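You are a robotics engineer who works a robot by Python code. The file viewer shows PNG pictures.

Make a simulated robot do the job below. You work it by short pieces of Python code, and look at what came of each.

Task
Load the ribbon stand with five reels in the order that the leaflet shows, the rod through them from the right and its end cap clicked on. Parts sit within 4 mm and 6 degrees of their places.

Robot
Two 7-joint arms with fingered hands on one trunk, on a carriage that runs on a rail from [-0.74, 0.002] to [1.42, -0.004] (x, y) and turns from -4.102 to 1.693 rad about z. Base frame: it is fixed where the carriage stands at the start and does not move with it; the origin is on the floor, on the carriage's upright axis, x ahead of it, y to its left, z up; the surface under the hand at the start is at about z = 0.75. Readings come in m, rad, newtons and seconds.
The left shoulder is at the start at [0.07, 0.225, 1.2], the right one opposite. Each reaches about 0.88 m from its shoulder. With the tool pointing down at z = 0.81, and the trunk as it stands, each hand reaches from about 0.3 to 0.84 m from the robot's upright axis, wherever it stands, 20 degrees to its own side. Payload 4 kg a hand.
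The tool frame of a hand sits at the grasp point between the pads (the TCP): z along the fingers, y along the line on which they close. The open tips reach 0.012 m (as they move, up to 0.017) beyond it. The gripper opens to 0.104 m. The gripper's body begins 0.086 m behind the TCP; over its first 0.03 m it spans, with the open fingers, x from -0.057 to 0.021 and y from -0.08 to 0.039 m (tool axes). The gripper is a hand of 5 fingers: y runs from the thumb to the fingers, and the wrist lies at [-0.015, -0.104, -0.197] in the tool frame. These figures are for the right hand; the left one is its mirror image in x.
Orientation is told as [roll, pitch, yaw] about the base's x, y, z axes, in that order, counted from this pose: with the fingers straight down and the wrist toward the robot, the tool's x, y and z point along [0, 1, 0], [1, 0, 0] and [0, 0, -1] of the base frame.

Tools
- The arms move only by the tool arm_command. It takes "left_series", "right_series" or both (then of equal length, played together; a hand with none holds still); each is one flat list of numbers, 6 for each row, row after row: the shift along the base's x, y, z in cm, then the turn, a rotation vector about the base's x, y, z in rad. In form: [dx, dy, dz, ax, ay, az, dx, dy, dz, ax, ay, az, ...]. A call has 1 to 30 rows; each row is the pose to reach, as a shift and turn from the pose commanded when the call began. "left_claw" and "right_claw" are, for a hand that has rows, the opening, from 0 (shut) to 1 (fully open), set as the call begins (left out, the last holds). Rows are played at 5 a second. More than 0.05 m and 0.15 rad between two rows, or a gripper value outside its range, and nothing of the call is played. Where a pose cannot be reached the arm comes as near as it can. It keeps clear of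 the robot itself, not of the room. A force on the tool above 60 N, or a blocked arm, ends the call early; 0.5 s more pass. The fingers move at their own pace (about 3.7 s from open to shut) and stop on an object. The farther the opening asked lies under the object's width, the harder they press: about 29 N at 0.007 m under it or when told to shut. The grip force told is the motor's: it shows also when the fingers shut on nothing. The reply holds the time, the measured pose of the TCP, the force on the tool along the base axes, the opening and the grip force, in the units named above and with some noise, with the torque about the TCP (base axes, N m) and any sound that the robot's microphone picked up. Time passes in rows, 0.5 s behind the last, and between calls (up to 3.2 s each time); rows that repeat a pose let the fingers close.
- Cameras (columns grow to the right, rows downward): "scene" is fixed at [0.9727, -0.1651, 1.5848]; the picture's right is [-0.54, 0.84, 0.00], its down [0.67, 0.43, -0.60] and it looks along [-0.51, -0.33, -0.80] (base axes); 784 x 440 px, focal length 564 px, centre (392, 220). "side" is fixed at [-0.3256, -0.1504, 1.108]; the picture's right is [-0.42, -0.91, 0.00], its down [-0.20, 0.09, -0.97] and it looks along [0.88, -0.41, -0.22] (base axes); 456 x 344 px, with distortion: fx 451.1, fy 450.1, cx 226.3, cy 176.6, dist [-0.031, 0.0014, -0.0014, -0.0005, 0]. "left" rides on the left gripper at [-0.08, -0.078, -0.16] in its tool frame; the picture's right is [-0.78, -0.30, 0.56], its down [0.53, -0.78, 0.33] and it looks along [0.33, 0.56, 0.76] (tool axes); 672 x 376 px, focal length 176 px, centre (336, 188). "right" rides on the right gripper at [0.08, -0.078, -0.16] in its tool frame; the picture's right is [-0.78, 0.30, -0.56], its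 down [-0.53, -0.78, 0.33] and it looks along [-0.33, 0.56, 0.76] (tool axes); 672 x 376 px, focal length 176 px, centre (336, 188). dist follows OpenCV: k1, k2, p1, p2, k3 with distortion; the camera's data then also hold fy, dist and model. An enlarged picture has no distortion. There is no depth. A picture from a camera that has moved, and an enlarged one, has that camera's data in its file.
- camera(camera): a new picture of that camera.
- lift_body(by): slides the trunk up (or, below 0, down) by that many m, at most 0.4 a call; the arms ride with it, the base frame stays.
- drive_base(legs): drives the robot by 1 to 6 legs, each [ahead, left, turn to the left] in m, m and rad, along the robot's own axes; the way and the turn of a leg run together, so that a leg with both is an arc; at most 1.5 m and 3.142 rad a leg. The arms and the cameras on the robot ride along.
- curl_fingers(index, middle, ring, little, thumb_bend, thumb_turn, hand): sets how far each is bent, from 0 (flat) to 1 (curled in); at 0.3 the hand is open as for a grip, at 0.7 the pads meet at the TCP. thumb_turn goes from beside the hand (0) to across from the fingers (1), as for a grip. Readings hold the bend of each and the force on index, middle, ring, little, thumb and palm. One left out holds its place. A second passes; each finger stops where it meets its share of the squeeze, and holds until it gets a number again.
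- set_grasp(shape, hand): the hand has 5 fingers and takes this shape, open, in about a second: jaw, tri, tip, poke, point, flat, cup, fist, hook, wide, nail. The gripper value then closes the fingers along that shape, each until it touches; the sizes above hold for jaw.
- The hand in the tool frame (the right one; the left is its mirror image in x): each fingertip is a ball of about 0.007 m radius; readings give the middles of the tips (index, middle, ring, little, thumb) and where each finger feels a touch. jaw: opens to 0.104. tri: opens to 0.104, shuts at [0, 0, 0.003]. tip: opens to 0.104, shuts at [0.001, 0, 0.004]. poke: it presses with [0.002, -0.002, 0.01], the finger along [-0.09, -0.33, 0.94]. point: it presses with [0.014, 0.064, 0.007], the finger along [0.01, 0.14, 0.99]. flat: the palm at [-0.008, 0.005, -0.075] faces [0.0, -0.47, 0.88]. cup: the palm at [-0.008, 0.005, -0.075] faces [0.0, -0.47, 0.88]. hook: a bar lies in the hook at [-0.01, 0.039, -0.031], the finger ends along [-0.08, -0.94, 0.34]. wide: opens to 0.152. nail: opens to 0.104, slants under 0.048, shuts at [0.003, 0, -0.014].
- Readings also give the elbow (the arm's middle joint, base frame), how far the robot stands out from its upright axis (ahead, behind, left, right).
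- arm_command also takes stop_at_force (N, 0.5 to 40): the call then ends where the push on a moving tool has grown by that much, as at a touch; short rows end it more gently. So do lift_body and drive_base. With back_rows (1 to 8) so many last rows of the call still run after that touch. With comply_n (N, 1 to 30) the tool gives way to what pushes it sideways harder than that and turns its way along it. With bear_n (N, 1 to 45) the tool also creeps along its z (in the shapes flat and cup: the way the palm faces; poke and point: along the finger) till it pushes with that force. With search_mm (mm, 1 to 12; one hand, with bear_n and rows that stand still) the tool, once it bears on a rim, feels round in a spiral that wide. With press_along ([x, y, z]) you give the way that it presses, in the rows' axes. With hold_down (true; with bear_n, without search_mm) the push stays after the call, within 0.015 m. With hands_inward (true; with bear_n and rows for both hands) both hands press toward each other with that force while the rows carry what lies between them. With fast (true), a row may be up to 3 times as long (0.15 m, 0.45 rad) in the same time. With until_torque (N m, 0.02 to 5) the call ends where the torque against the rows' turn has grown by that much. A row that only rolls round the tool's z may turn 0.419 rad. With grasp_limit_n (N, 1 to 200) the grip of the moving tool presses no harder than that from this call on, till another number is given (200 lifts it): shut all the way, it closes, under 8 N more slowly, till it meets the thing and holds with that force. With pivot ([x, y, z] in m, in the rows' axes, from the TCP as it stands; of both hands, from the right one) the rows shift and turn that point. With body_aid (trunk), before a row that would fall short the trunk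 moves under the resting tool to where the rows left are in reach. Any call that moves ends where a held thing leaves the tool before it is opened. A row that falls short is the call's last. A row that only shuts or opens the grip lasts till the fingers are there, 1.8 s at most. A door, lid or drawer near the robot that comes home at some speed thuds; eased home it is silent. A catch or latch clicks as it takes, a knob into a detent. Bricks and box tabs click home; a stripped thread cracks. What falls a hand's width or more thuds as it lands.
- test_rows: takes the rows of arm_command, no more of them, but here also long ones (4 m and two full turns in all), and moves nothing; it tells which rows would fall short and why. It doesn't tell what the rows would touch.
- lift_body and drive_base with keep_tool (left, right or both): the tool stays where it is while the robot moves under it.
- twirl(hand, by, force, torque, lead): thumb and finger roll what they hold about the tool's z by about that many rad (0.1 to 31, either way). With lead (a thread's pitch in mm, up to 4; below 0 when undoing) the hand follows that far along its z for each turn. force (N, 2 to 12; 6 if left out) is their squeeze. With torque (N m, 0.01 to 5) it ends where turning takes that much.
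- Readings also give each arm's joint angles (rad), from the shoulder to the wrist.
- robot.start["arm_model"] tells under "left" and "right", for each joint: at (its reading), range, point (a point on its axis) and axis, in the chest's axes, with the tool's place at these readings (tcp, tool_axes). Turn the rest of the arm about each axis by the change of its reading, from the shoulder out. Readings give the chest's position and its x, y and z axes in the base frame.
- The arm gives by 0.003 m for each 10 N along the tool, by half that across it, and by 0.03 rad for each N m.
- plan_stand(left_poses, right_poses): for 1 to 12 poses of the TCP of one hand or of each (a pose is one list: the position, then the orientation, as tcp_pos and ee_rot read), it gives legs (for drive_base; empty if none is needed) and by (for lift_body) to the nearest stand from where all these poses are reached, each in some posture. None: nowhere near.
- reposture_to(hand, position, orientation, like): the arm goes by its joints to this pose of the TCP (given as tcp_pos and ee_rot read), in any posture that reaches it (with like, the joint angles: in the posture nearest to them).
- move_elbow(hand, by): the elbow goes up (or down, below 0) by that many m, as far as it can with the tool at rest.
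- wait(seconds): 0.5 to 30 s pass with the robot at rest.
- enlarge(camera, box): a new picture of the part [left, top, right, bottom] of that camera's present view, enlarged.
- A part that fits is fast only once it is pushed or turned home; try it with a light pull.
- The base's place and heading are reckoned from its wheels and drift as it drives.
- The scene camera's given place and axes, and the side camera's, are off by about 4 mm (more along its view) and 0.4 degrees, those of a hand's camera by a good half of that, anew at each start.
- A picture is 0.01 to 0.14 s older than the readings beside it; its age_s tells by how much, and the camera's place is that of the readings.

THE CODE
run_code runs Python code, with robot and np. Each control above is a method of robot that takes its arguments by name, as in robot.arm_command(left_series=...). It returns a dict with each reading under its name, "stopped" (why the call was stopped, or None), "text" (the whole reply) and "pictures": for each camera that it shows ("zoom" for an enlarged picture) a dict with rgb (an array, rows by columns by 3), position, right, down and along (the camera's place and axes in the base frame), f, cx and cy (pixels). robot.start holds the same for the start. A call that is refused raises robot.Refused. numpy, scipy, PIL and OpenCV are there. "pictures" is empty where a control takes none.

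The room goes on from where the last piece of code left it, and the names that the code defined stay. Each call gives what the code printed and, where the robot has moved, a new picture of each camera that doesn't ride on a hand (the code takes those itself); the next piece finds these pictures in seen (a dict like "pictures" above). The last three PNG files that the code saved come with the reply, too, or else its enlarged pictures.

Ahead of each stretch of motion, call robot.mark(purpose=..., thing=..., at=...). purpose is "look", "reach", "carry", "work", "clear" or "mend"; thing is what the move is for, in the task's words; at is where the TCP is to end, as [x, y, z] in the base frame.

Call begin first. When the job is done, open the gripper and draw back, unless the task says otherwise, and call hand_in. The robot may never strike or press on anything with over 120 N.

Request:
begin()

```text
The code runs in /workdir/runs/start0.
time: 0.0
left_tcp_pos: [0.6222, -0.0648, 1.0885]
left_ee_rot: [0.0, 0.001, 0.001]
left_force: [-0.9, -0.1, -0.3]
left_moment: [-0.01, 0.02, -0.01]
left_width: 0.1035
left_grip_force: 0.0
left_shape: jaw
left_bend: [0.3, 0.3, 0.3, 0.3, 0.3, 0.97]
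left_finger forces: [0.1, 0.1, 0.1, 0.0, 0.1, 0.1]
left_fingertips: [[-0.0066, 0.0576, 0.0037], [0.0113, 0.0582, 0.003], [0.0283, 0.0604, 0.0001], [0.0424, 0.0573, -0.0188], [-0.0002, -0.059, 0.0024]]
left_joint angles: [1.182, -0.14, -0.723, 1.395, 0.264, -1.881, 0.78]
left_elbow: [0.3872, 0.1655, 1.0908]
right_tcp_pos: [0.4171, -0.4658, 1.0487]
right_ee_rot: [0.001, 0.001, 0.001]
right_force: [0.7, 0.8, 0.9]
right_moment: [-0.02, 0.0, 0.0]
right_width: 0.1038
right_grip_force: 0.1
right_shape: jaw
right_bend: [0.3, 0.3, 0.3, 0.3, 0.3, 0.97]
right_finger forces: [0.1, 0.2, 0.1, 0.0, 0.0, 0.1]
right_fingertips: [[0.0055, 0.0579, 0.0032], [-0.0104, 0.0589, 0.0034], [-0.0285, 0.0587, -0.0002], [-0.0427, 0.0565, -0.0191], [-0.0003, -0.0593, 0.0025]]
right_joint angles: [-0.04, 2.56, -0.648, 2.129, 0.291, 0.152, 2.012]
right_elbow: [0.0938, -0.4207, 1.4764]
trunk travel left (down, up): [-0.695, 0.245]
robot x, y, heading: [-0.003, -0.0019, -0.002]
stands out: [1.64, 0.961, 0.287, 0.531]
chest position: [-0.0005, -0.0001, 1.1998]
chest axes: [[1.0, 0.0, 0.0], [0.0, 1.0, 0.0], [0.0, 0.0, 1.0]]
at 0 s; pictures: scene, side
```

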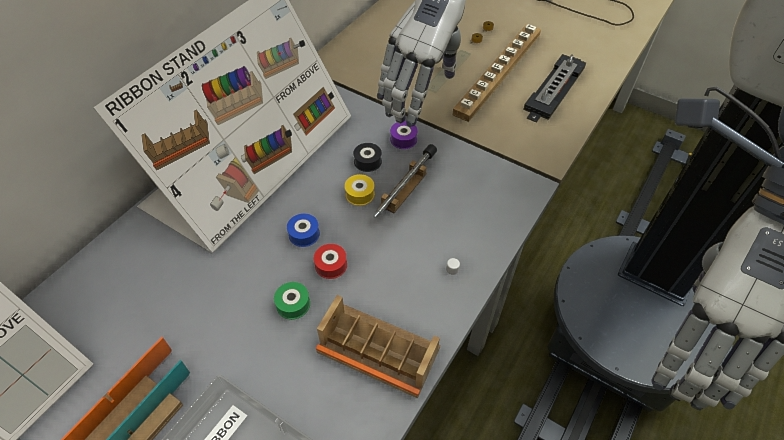

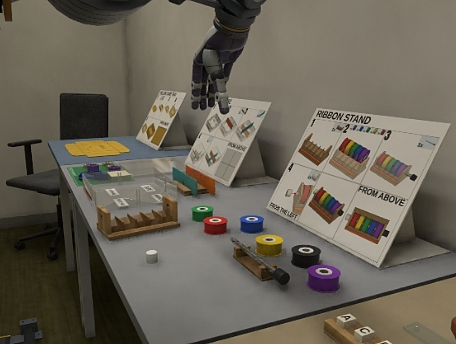

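```python
from PIL import Image
import json
def save(p,name):
    Image.fromarray(np.asarray(p['rgb']).astype(np.uint8)).save(name)
print(robot.start.keys())
print(robot.start['arm_model'])
r=robot.enlarge(camera='scene',box=[90,0,360,255]); save(r['pictures']['zoom'],'a.png'); print(r['text'])
print({k:v for k,v in r['pictures']['zoom'].items() if k!='rgb'}, r['pictures']['zoom']['rgb'].shape)
r=robot.enlarge(camera='side',box=[265,100,456,270]); save(r['pictures']['zoom'],'b.png')
r=robot.enlarge(camera='scene',box=[300,280,460,410]); save(r['pictures']['zoom'],'c.png')
```

```text
dict_keys(['stopped', 'text', 'time', 'left_tcp_pos', 'left_ee_rot', 'left_force', 'left_moment', 'left_width', 'left_grip_force', 'left_shape', 'left_bend', 'left_finger forces', 'left_fingertips', 'left_joint angles', 'left_elbow', 'right_tcp_pos', 'right_ee_rot', 'right_force', 'right_moment', 'right_width', 'right_grip_force', 'right_shape', 'right_bend', 'right_finger forces', 'right_fingertips', 'right_joint angles', 'right_elbow', 'trunk travel left (down, up)', 'robot x, y, heading', 'stands out', 'chest position', 'chest axes', 'pictures', 'arm_model'])
{'left': {'at': [1.18211, -0.1398, -0.72257, 1.39399, 0.26372, -1.88181, 0.77946], 'range': [[-1.15192, 2.96706], [-0.40143, 2.56563], [-2.56563, 2.56563], [0.03491, 2.51327], [-2.86234, 2.86234], [-2.00713, 2.00713], [-3.00197, 3.00197]], 'point': [[0.07, 0.155, 0.0], [0.07, 0.225, 0.0], [0.1635, 0.2108, -0.0383], [0.3855, 0.1645, -0.113], [0.4394, 0.0956, -0.0562], [0.5171, -0.05, 0.0856], [0.5502, -0.05, 0.0417]], 'axis': [[0.0, -1.0, 0.0], [0.3789, 0.0, 0.9254], [-0.9164, 0.1393, 0.3752], [-0.3473, -0.7428, -0.5724], [-0.357, 0.6692, -0.6517], [-0.5613, -0.7114, -0.4229], [-0.6015, -0.0003, 0.7989]], 'slides': [False, False, False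, False, False, False, False], 'tcp': [0.6215, -0.065, -0.1117], 'tool_axes': [[-0.0003, 1.0, 0.0001], [1.0, 0.0003, -0.0004], [-0.0004, 0.0001, -1.0]]}, 'right': {'at': [-0.04014, 2.55953, -0.64839, 2.12948, 0.29147, 0.15149, 2.01219], 'range': [[-1.15192, 2.96706], [-0.40143, 2.56563], [-2.56563, 2.56563], [0.03491, 2.51327], [-2.86234, 2.86234], [-2.00713, 2.00713], [-3.00197, 3.00197]], 'point': [[0.07, -0.155, 0.0], [0.07, -0.225, 0.0], [0.0734, -0.2811, 0.0851], [0.097, -0.422, 0.2765], [0.1721, -0.4506, 0.21], [0.3127, -0.4803, 0.0466], [0.3458, -0.4803, 0.0027]], 'axis': [[0.0, -1.0, 0.0], [-0.9992, 0.0, 0.0401], [0.0335, -0.5497, 0.8347], [0.6209, 0.6659, 0.4136], [0.6464, -0.1364, -0.7507], [0.7221, 0.4271, 0.5442], [0.6018, 0.0001, -0.7986]], 'slides': [False, False, False, False, False, False, False], 'tcp': [0.4172, -0.4653, -0.1507], 'tool_axes': [[0.0001, 1.0, 0.0002], [1.0, -0.0001, 0.0], [0.0, 0.0002, -1.0]]}}
1.73 times; it has an f, cx and cy of its own
{'position': array([ 0.9727, -0.1651,  1.5848]), 'right': array([-0.54  ,  0.8417,  0.    ]), 'down': array([ 0.671 ,  0.4305, -0.6037]), 'along': array([-0.5081, -0.326 , -0.7972]), 'f': 973.0, 'cx': 676.4, 'cy': 379.6, 'age_s': 0.096} (440, 784, 3)
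at 0 s; pictures: a.png, b.png, c.png
```

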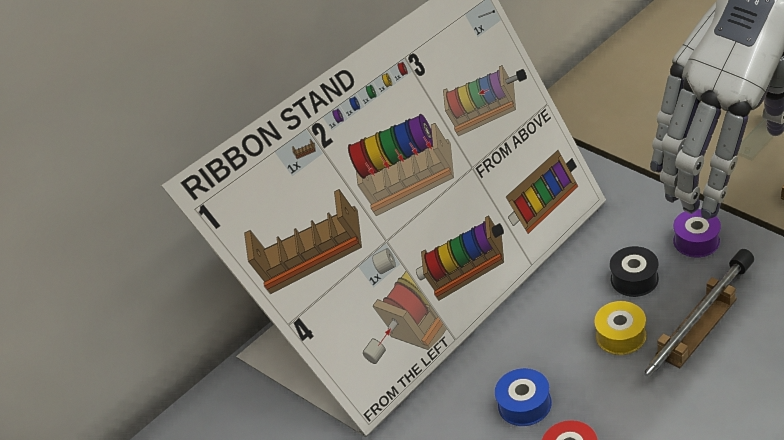

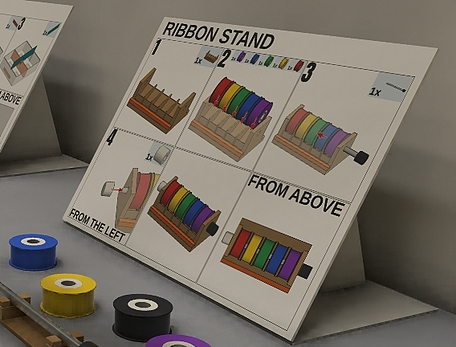

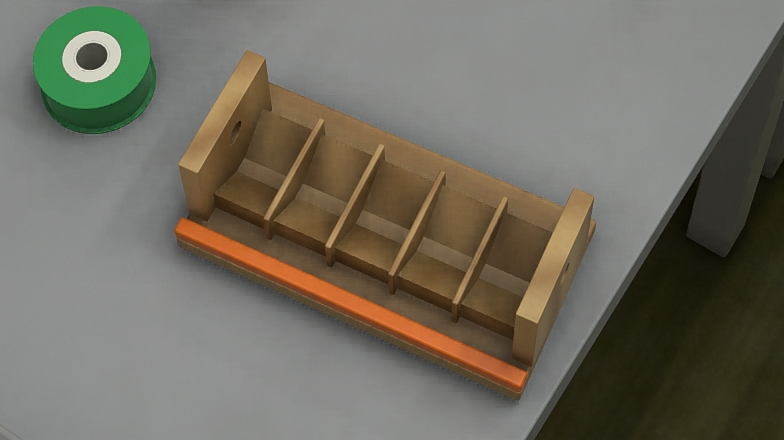

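```python
import cv2
def zoom(cam,box,name=None):
    r=robot.enlarge(camera=cam,box=list(box)); p=r['pictures']['zoom']
    if name: save(p,name)
    return p
ps=[zoom('scene',b) for b in ([125,90,235,175],[175,35,275,130],[240,0,330,85],[170,140,270,235],[230,110,310,185],[275,70,355,145])]
im=np.vstack([np.hstack([ps[0]['rgb'],ps[1]['rgb']]),np.hstack([ps[2]['rgb'],ps[3]['rgb']]),np.hstack([ps[4]['rgb'],ps[5]['rgb']])])
Image.fromarray(im).save('a.png')
ps=[zoom('side',b) for b in ([295,120,355,175],[330,120,390,180],[365,130,445,195],[275,160,335,220],[300,175,360,235],[335,185,410,255])]
im=np.vstack([np.hstack([p['rgb'] for p in ps[:3]]),np.hstack([p['rgb'] for p in ps[3:]])])
Image.fromarray(im).save('b.png')
```

```text
at 0 s; pictures: a.png, b.png
```

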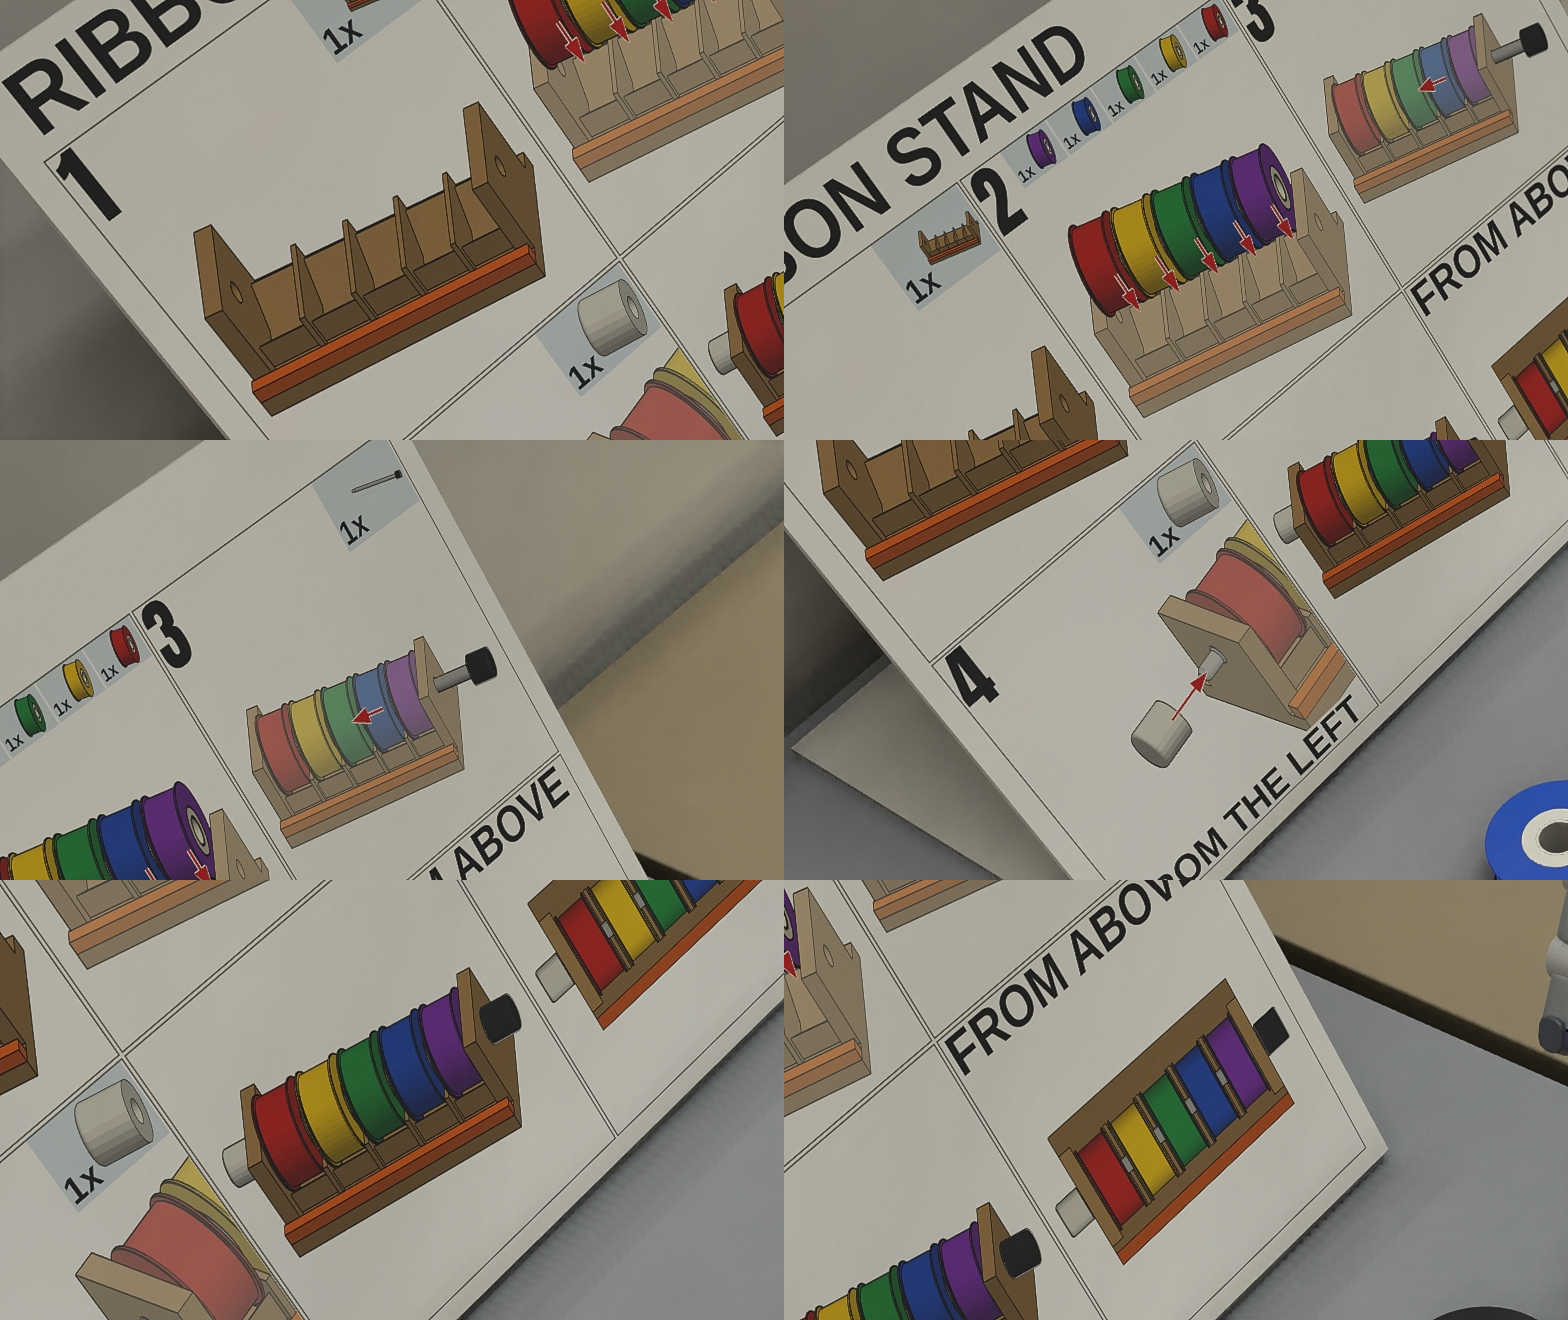

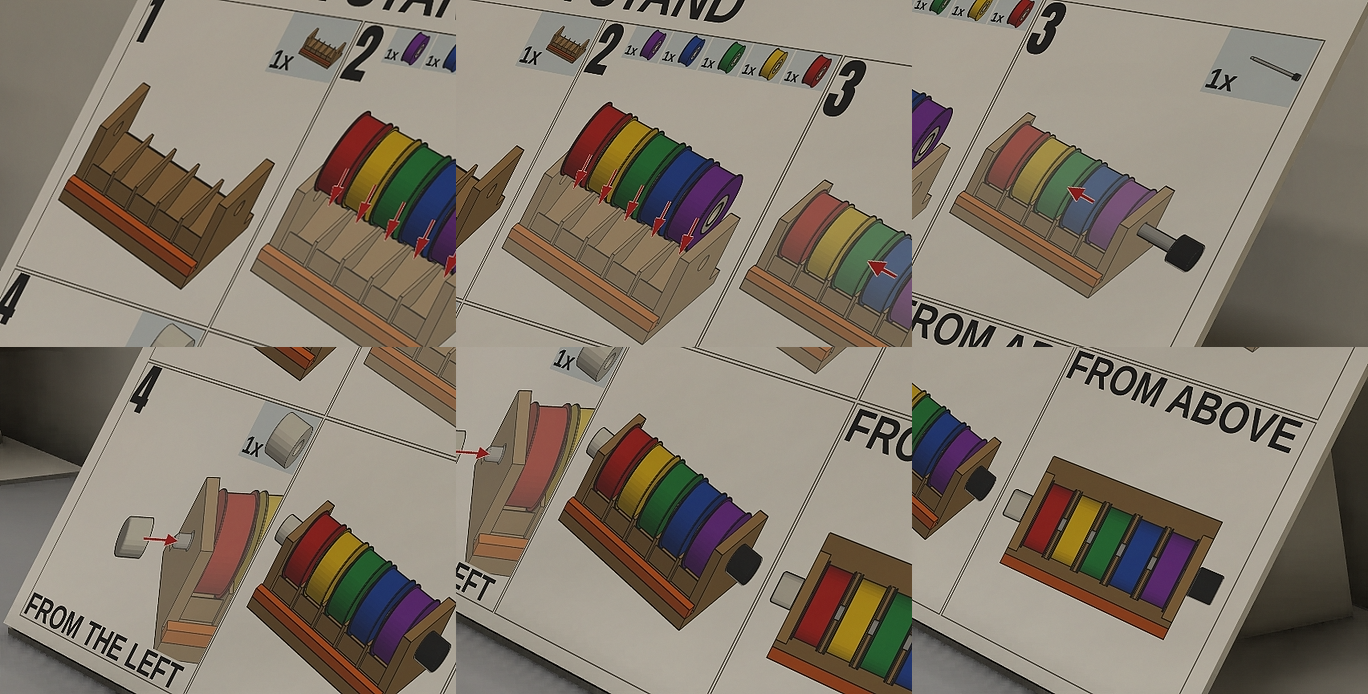

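```python
Z={}
Z['s_stand']=zoom('scene',[308,290,448,400])
Z['d_stand']=zoom('side',[92,180,184,250])
Z['s_rod']=zoom('scene',[360,140,450,225])
Z['d_rod']=zoom('side',[222,228,298,290])
Z['s_cap']=zoom('scene',[420,240,490,290])
Z['d_cap']=zoom('side',[125,235,180,280])
def up(a,k=2): return cv2.resize(np.asarray(a),None,fx=k,fy=k,interpolation=cv2.INTER_CUBIC)
Image.fromarray(up(Z['d_stand']['rgb'],3)).save('a.png')
Image.fromarray(np.vstack([Z['s_rod']['rgb'],Z['s_cap']['rgb']])).save('b.png')
Image.fromarray(up(np.hstack([Z['d_rod']['rgb'],Z['d_cap']['rgb']]))).save('c.png')
for k,p in Z.items(): print(k,{a:b for a,b in p.items() if a!='rgb'},p['rgb'].shape)
```

```text
s_stand {'position': array([ 0.9727, -0.1651,  1.5848]), 'right': array([-0.54  ,  0.8417,  0.    ]), 'down': array([ 0.671 ,  0.4305, -0.6037]), 'along': array([-0.5081, -0.326 , -0.7972]), 'f': 2255.5, 'cx': 448.0, 'cy': -280.0, 'age_s': 0.096} (440, 784, 3)
d_stand {'position': array([-0.3256, -0.1504,  1.108 ]), 'right': array([-0.4248, -0.9053,  0.    ]), 'down': array([-0.2022,  0.0949, -0.9747]), 'along': array([ 0.8824, -0.4141, -0.2233]), 'f': 2218.9, 'cx': 663.6, 'cy': -16.8, 'age_s': 0.089} (347, 456, 3)
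s_rod {'position': array([ 0.9727, -0.1651,  1.5848]), 'right': array([-0.54  ,  0.8417,  0.    ]), 'down': array([ 0.671 ,  0.4305, -0.6037]), 'along': array([-0.5081, -0.326 , -0.7972]), 'f': 2918.9, 'cx': 324.7, 'cy': 414.1, 'age_s': 0.096} (440, 784, 3)
d_rod {'position': array([-0.3256, -0.1504,  1.108 ]), 'right': array([-0.4248, -0.9053,  0.    ]), 'down': array([-0.2022,  0.0949, -0.9747]), 'along': array([ 0.8824, -0.4141, -0.2233]), 'f': 2497.7, 'cx': 40.5, 'cy': -285.4, 'age_s': 0.089} (347, 456, 3)
s_cap {'position': array([ 0.9727, -0.1651,  1.5848]), 'right': array([-0.54  ,  0.8417,  0.    ]), 'down': array([ 0.671 ,  0.4305, -0.6037]), 'along': array([-0.5081, -0.326 , -0.7972]), 'f': 4962.1, 'cx': -162.4, 'cy': -176.0, 'age_s': 0.096} (440, 784, 3)
d_cap {'position': array([-0.3256, -0.1504,  1.108 ]), 'right': array([-0.4248, -0.9053,  0.    ]), 'down': array([-0.2022,  0.0949, -0.9747]), 'along': array([ 0.8824, -0.4141, -0.2233]), 'f': 3439.4, 'cx': 792.0, 'cy': -446.7, 'age_s': 0.089} (347, 456, 3)
at 0 s; pictures: a.png, b.png, c.png
```

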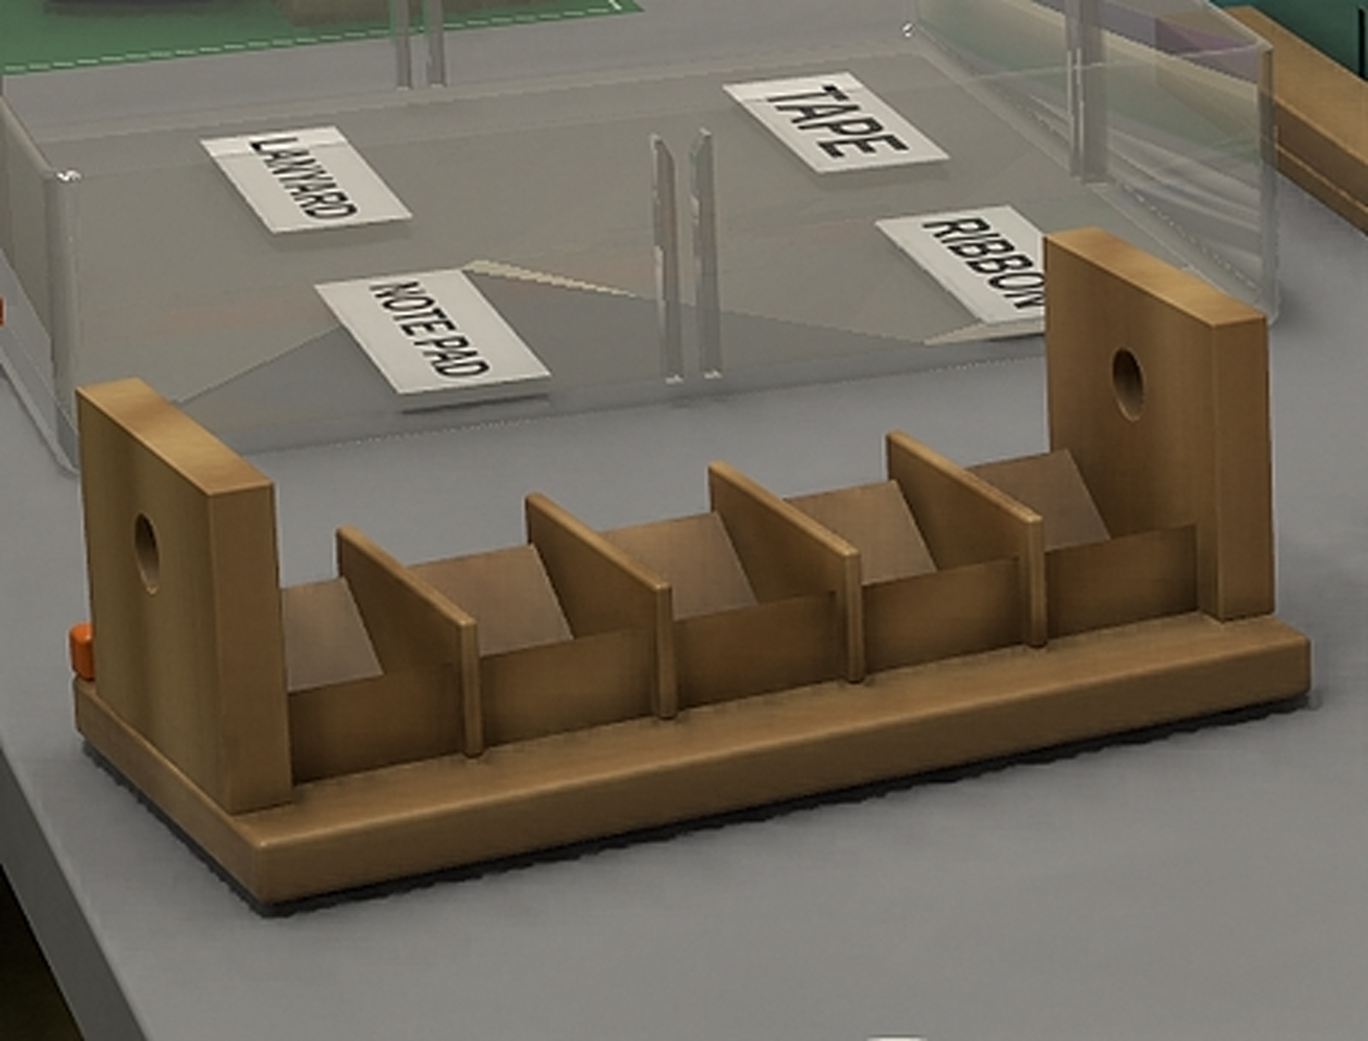

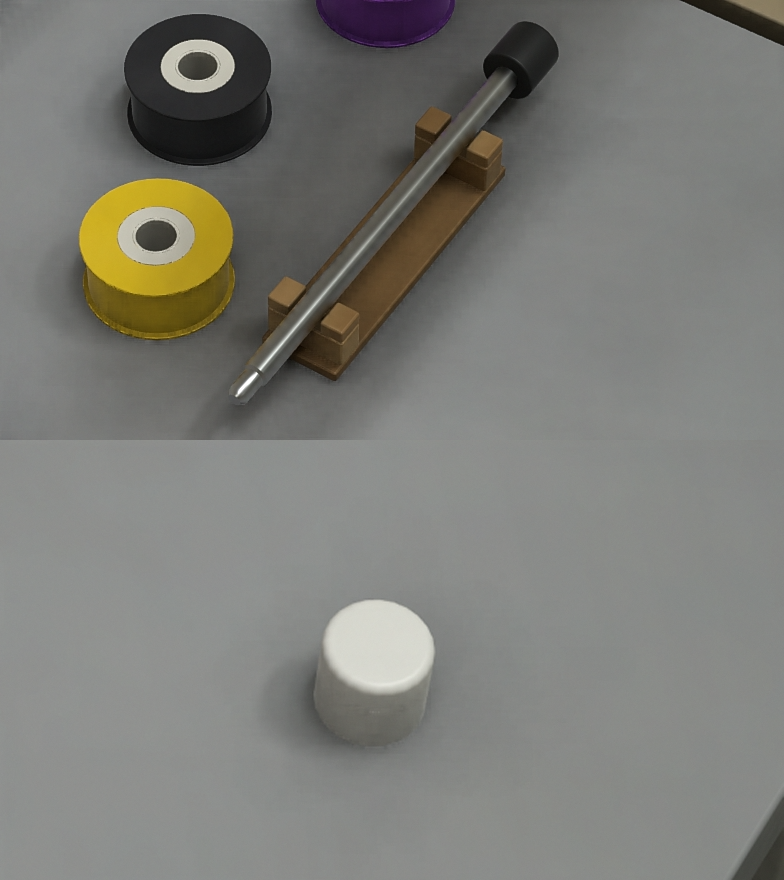

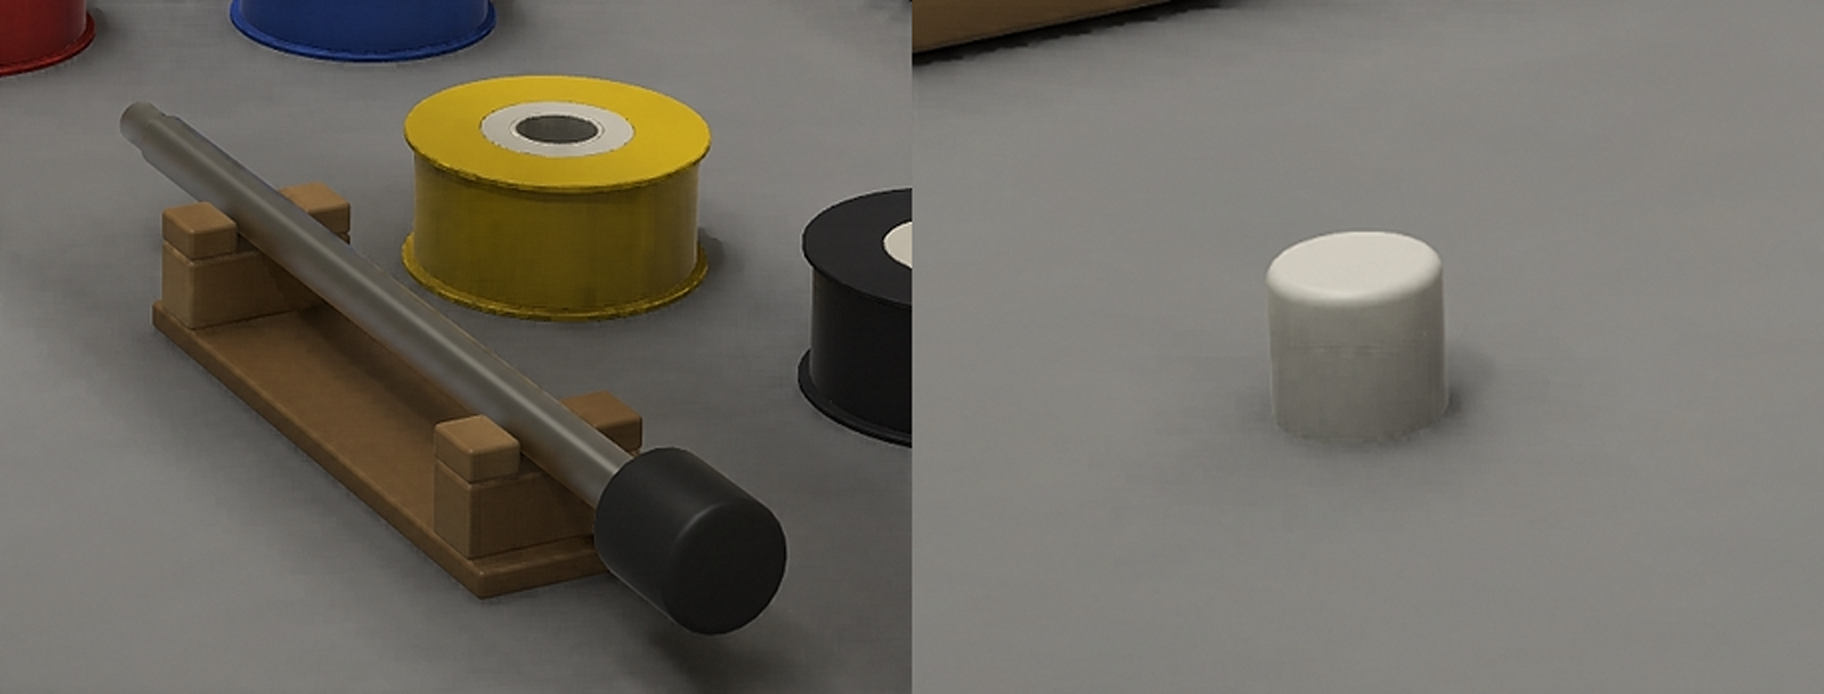

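```python
Image.fromarray(up(Z['s_stand']['rgb'],2)).save('a.png')
Z['s_r1']=zoom('scene',[265,205,365,325])
Z['s_r2']=zoom('scene',[335,115,430,212])
Z['d_r1']=zoom('side',[185,195,270,245])
Z['d_r2']=zoom('side',[250,225,345,297])
Image.fromarray(np.vstack([np.hstack([Z['s_r1']['rgb'],Z['s_r2']['rgb']]),np.pad(np.hstack([Z['d_r1']['rgb'],Z['d_r2']['rgb']]),((0,0),(0,1568-912),(0,0)))])).save('b.png')
L0=robot.camera(camera='left')['pictures']['left'];R0=robot.camera(camera='right')['pictures']['right']
Image.fromarray(up(np.vstack([L0['rgb'],R0['rgb']]))).save('c.png')
```

```text
at 0 s; pictures: a.png, b.png, c.png
```

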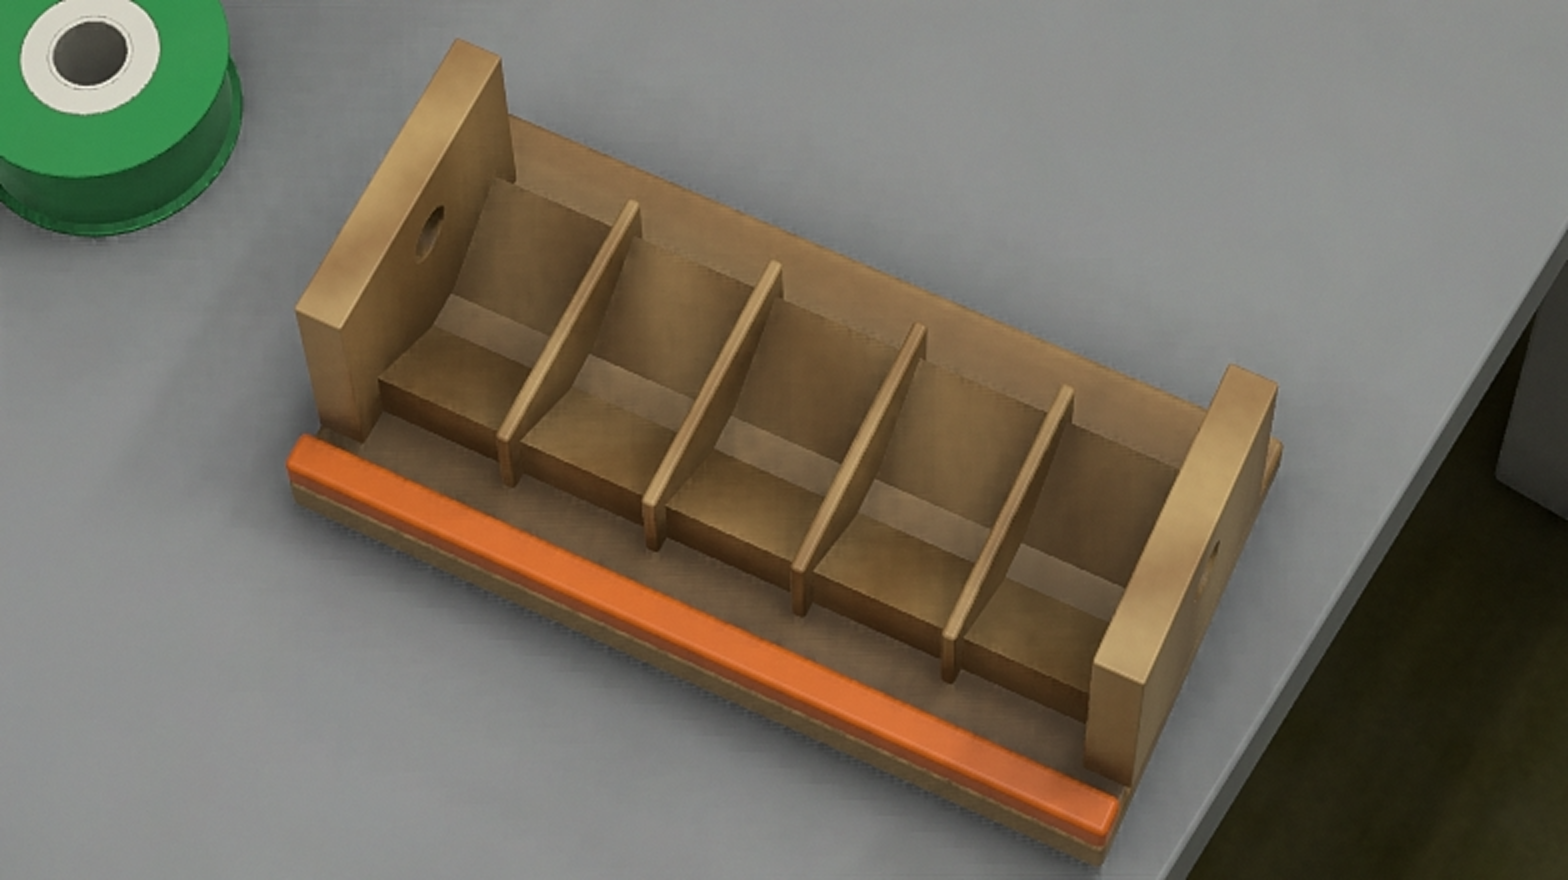

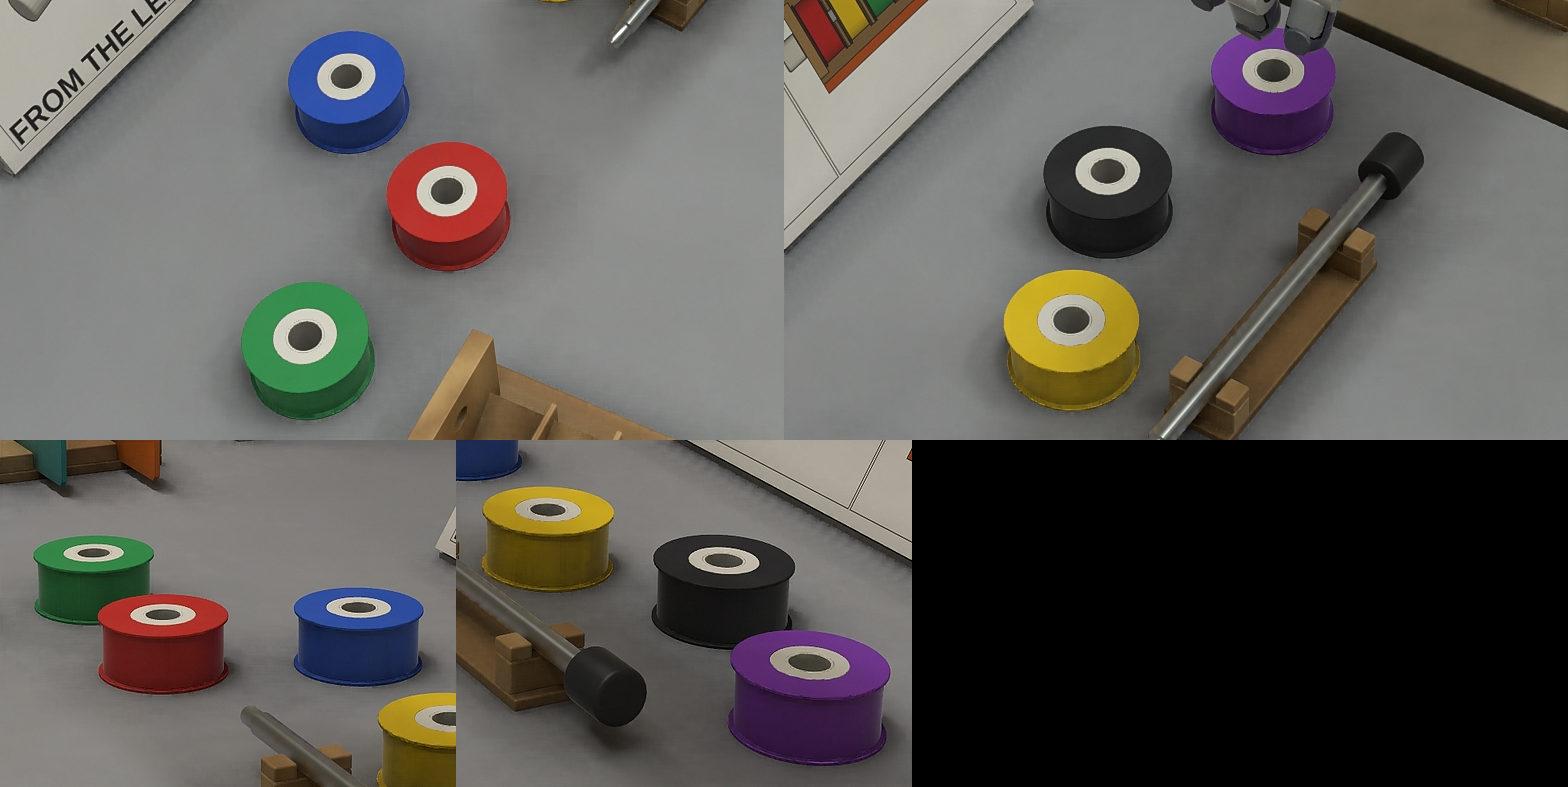

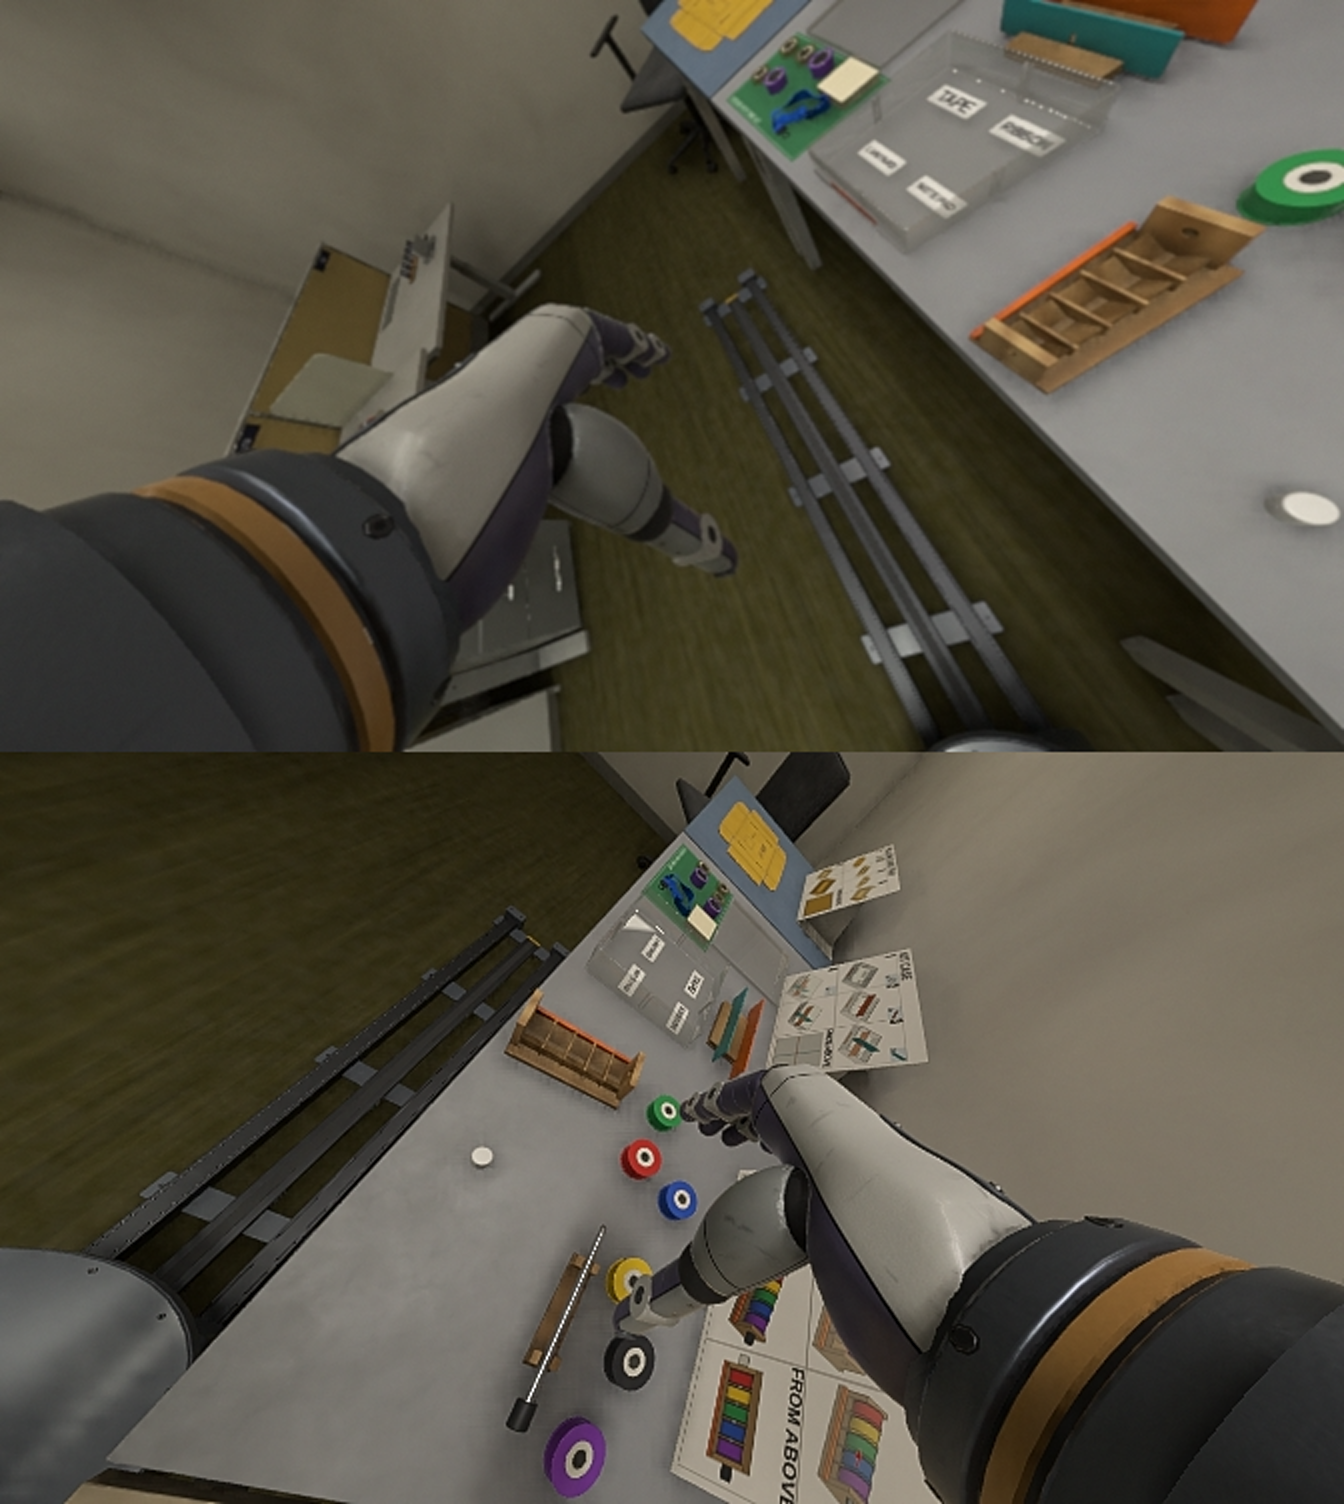

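```python
def ray(p,u,v):
    d=np.array(p['right'])*(u-p['cx'])/p['f']+np.array(p['down'])*(v-p['cy'])/p.get('fy',p['f'])+np.array(p['along'])
    return np.array(p['position'],float),d/np.linalg.norm(d)
def onz(p,u,v,z):
    o,d=ray(p,u,v); return o+d*(z-o[2])/d[2]
def proj(p,X):
    X=np.atleast_2d(X)-np.array(p['position'])
    z=X@np.array(p['along'])
    return np.stack([p['cx']+p['f']*(X@np.array(p['right']))/z,p['cy']+p.get('fy',p['f'])*(X@np.array(p['down']))/z],-1)
def tri(*obs):
    A=np.zeros((3,3));b=np.zeros(3);rs=[]
    for p,u,v in obs:
        o,d=ray(p,u,v);M=np.eye(3)-np.outer(d,d);A+=M;b+=M@o;rs.append((o,M))
    X=np.linalg.solve(A,b)
    return X,[np.linalg.norm(M@(X-o)) for o,M in rs]
np.set_printoptions(precision=4,suppress=True,linewidth=160)
obs={
'green':[(Z['s_r1'],305,336),(Z['d_r1'],93.5,553-440),(R0,668/2,(1111-752)/2)],
'red':[(Z['s_r1'],446.5,190.5),(Z['d_r1'],163,614.5-440),(R0,645/2,(1157-752)/2)],
'blue':[(Z['s_r1'],346,76),(Z['d_r1'],358.5,607.5-440),(R0,682/2,(1199-752)/2)],
'yellow':[(Z['s_r2'],1071.5-784,319.5),(Z['d_r2'],547.5-456,509.5-440)],
'black':[(Z['s_r2'],1108-784,171.5),(Z['d_r2'],723.5-456,560.5-440),(R0,634/2,(1362-752)/2)],
'purple':[(Z['s_r2'],1273-784,70),(Z['d_r2'],809.5-456,662.5-440),(R0,579/2,(1459-752)/2)],
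'cap':[(Z['s_cap'],378,644-440),(Z['d_cap'],1354/2-456,265/2),(R0,482/2,(1156-752)/2)],
# stand: wall top corners
'Lob':[(Z['s_stand'],458/2,38/2),(Z['d_stand'],1267/3,318/3)],
'Lib':[(Z['s_stand'],501/2,57/2),(Z['d_stand'],1213/3,324/3)],
'Lif':[(Z['s_stand'],339/2,329/2),(Z['d_stand'],1043/3,234/3)],
'Lof':[(Z['s_stand'],296/2,310/2),(Z['d_stand'],1097/3,227/3)],
'Rib':[(Z['s_stand'],1231/2,364/2),(Z['d_stand'],274/3,484/3)],
'Rob':[(Z['s_stand'],1278/2,384/2),(Z['d_stand'],210/3,494/3)],
'Rof':[(Z['s_stand'],1143/2,684/2),(Z['d_stand'],76/3,385/3)],
'Rif':[(Z['s_stand'],1094/2,662/2),(Z['d_stand'],137/3,377/3)],
'Lhole':[(Z['s_stand'],430/2,233/2),(Z['d_stand'],1128/3,384/3)],
'Rhole':[(Z['s_stand'],1209/2,568/2),(Z['d_stand'],146/3,554/3)],
'd1b':[(Z['s_stand'],634/2,202/2),(Z['d_stand'],1034/3,518/3)],
'd1f':[(Z['s_stand'],504/2,440/2),(Z['d_stand'],894/3,432/3)],
'd2b':[(Z['s_stand'],776/2,263/2),(Z['d_stand'],851/3,553/3)],
'd2f':[(Z['s_stand'],650/2,504/2),(Z['d_stand'],717/3,463/3)],
'd3b':[(Z['s_stand'],921/2,325/2),(Z['d_stand'],663/3,587/3)],
'd3f':[(Z['s_stand'],799/2,570/2),(Z['d_stand'],534/3,494/3)],
'd4b':[(Z['s_stand'],1068/2,387/2),(Z['d_stand'],467/3,623/3)],
'd4f':[(Z['s_stand'],950/2,637/2),(Z['d_stand'],344/3,528/3)],
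'tip':[(Z['s_rod'],239,394),(Z['d_rod'],137/2,120/2)],
}
P={}
for k,o in obs.items():
    X,e=tri(*o[:2]);P[k]=X;print(k,X,np.array(e)*1000, tri(*o) if len(o)>2 else '')
```

```text
green [ 0.6771 -0.5523  0.7767] [2.9475 2.9475] (array([ 0.677 , -0.5538,  0.7767]), [np.float64(0.004254552555440014), np.float64(0.001740178859910692), np.float64(0.0026534900768322945)])
red [ 0.5807 -0.5453  0.7768] [2.8576 2.8576] (array([ 0.5811, -0.5468,  0.7771]), [np.float64(0.004305124405348472), np.float64(0.001482857000367734), np.float64(0.0028604260183892585)])
blue [ 0.5534 -0.626   0.7767] [2.6453 2.6453] (array([ 0.5538, -0.6274,  0.7774]), [np.float64(0.004057035979233227), np.float64(0.0013266098168238781), np.float64(0.002793534373179936)])
yellow [ 0.4204 -0.5942  0.7768] [2.707 2.707] 
black [ 0.3415 -0.6294  0.7765] [2.7961 2.7961] (array([ 0.3419, -0.6311,  0.7772]), [np.float64(0.004478098917755511), np.float64(0.001233880201424392), np.float64(0.0032942611675214365)])
purple [ 0.2491 -0.602   0.7766] [2.6556 2.6556] (array([ 0.2498, -0.6039,  0.7771]), [np.float64(0.004358961828419324), np.float64(0.0011623469283633596), np.float64(0.0032814387293357518)])
cap [ 0.4738 -0.3629  0.7701] [3.2056 3.2056] (array([ 0.4737, -0.3646,  0.7696]), [np.float64(0.00476278348165887), np.float64(0.0019130822527096334), np.float64(0.003231739280486941)])
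Lob [ 0.6487 -0.4771  0.8124] [3.101 3.101] 
Lib [ 0.6477 -0.4676  0.8128] [3.2632 3.2632] 
Lif [ 0.7112 -0.4593  0.8128] [3.2603 3.2603] 
Lof [ 0.7123 -0.4688  0.8125] [3.4907 3.4907] 
Rib [ 0.6276 -0.3158  0.8127] [3.657 3.657] 
Rob [ 0.6264 -0.3064  0.8128] [3.6187 3.6187] 
Rof [ 0.6898 -0.2978  0.8134] [3.6639 3.6639] 
Rif [ 0.6909 -0.3073  0.8131] [3.6205 3.6205] 
Lhole [ 0.6794 -0.4633  0.7949] [3.1576 3.1576] 
Rhole [ 0.6575 -0.3018  0.7952] [3.4516 3.4516] 
d1b [ 0.6483 -0.4374  0.7846] [3.2467 3.2467] 
d1f [ 0.7032 -0.43    0.7844] [3.6499 3.6499] 
d2b [ 0.6442 -0.4065  0.7844] [3.2882 3.2882] 
d2f [ 0.6989 -0.3992  0.7845] [3.685 3.685] 
d3b [ 0.6402 -0.3757  0.7845] [3.4754 3.4754] 
d3f [ 0.6948 -0.3683  0.7846] [3.7767 3.7767] 
d4b [ 0.636  -0.3448  0.7845] [3.3912 3.3912] 
d4f [ 0.6907 -0.3374  0.7845] [3.6499 3.6499] 
tip [ 0.4635 -0.5296  0.7743] [2.8063 2.8063]
at 0 s; pictures: none, as the robot has not moved
```

```python
from scipy.spatial.transform import Rotation as Rot
R00=np.array([[0,1,0],[1,0,0],[0,0,-1.]]).T
def Rof(rpy): return Rot.from_euler('xyz',rpy).as_matrix()@R00
def rpyof(R): return Rot.from_matrix(R@R00.T).as_euler('xyz')
def pose(r,h): return np.array(r[h+'_tcp_pos']),Rof(r[h+'_ee_rot'])
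def tips(r,h):
    p,R=pose(r,h); return p+np.array(r[h+'_fingertips'])@R.T
Z['s_rh']=zoom('scene',[360,0,490,130])
Z['s_lh']=zoom('scene',[640,200,784,420])
Z['d_rh']=zoom('side',[170,0,290,120])
def draw(p,pts,k=2,rad=None,col=(255,0,0),im=None):
    if im is None: im=up(p['rgb'],k).copy()
    for X in np.atleast_2d(pts):
        u=proj(p,X)[0]*k
        r_=3 if rad is None else rad*p['f']*k/((X-p['position'])@p['along'])
        if np.abs(u).max()<1e4: cv2.circle(im,(int(u[0]*16),int(u[1]*16)),int(r_*16),col,1,cv2.LINE_AA,4)
    return im
S=robot.start
allt=np.vstack([tips(S,'left'),tips(S,'right')])
Image.fromarray(draw(Z['s_rh'],allt,2,0.007)).save('a.png')
Image.fromarray(draw(Z['s_lh'],allt,2,0.007)).save('b.png')
Image.fromarray(draw(Z['d_rh'],allt,3,0.007)).save('c.png')
```

```text
at 0 s; pictures: a.png, b.png, c.png
```

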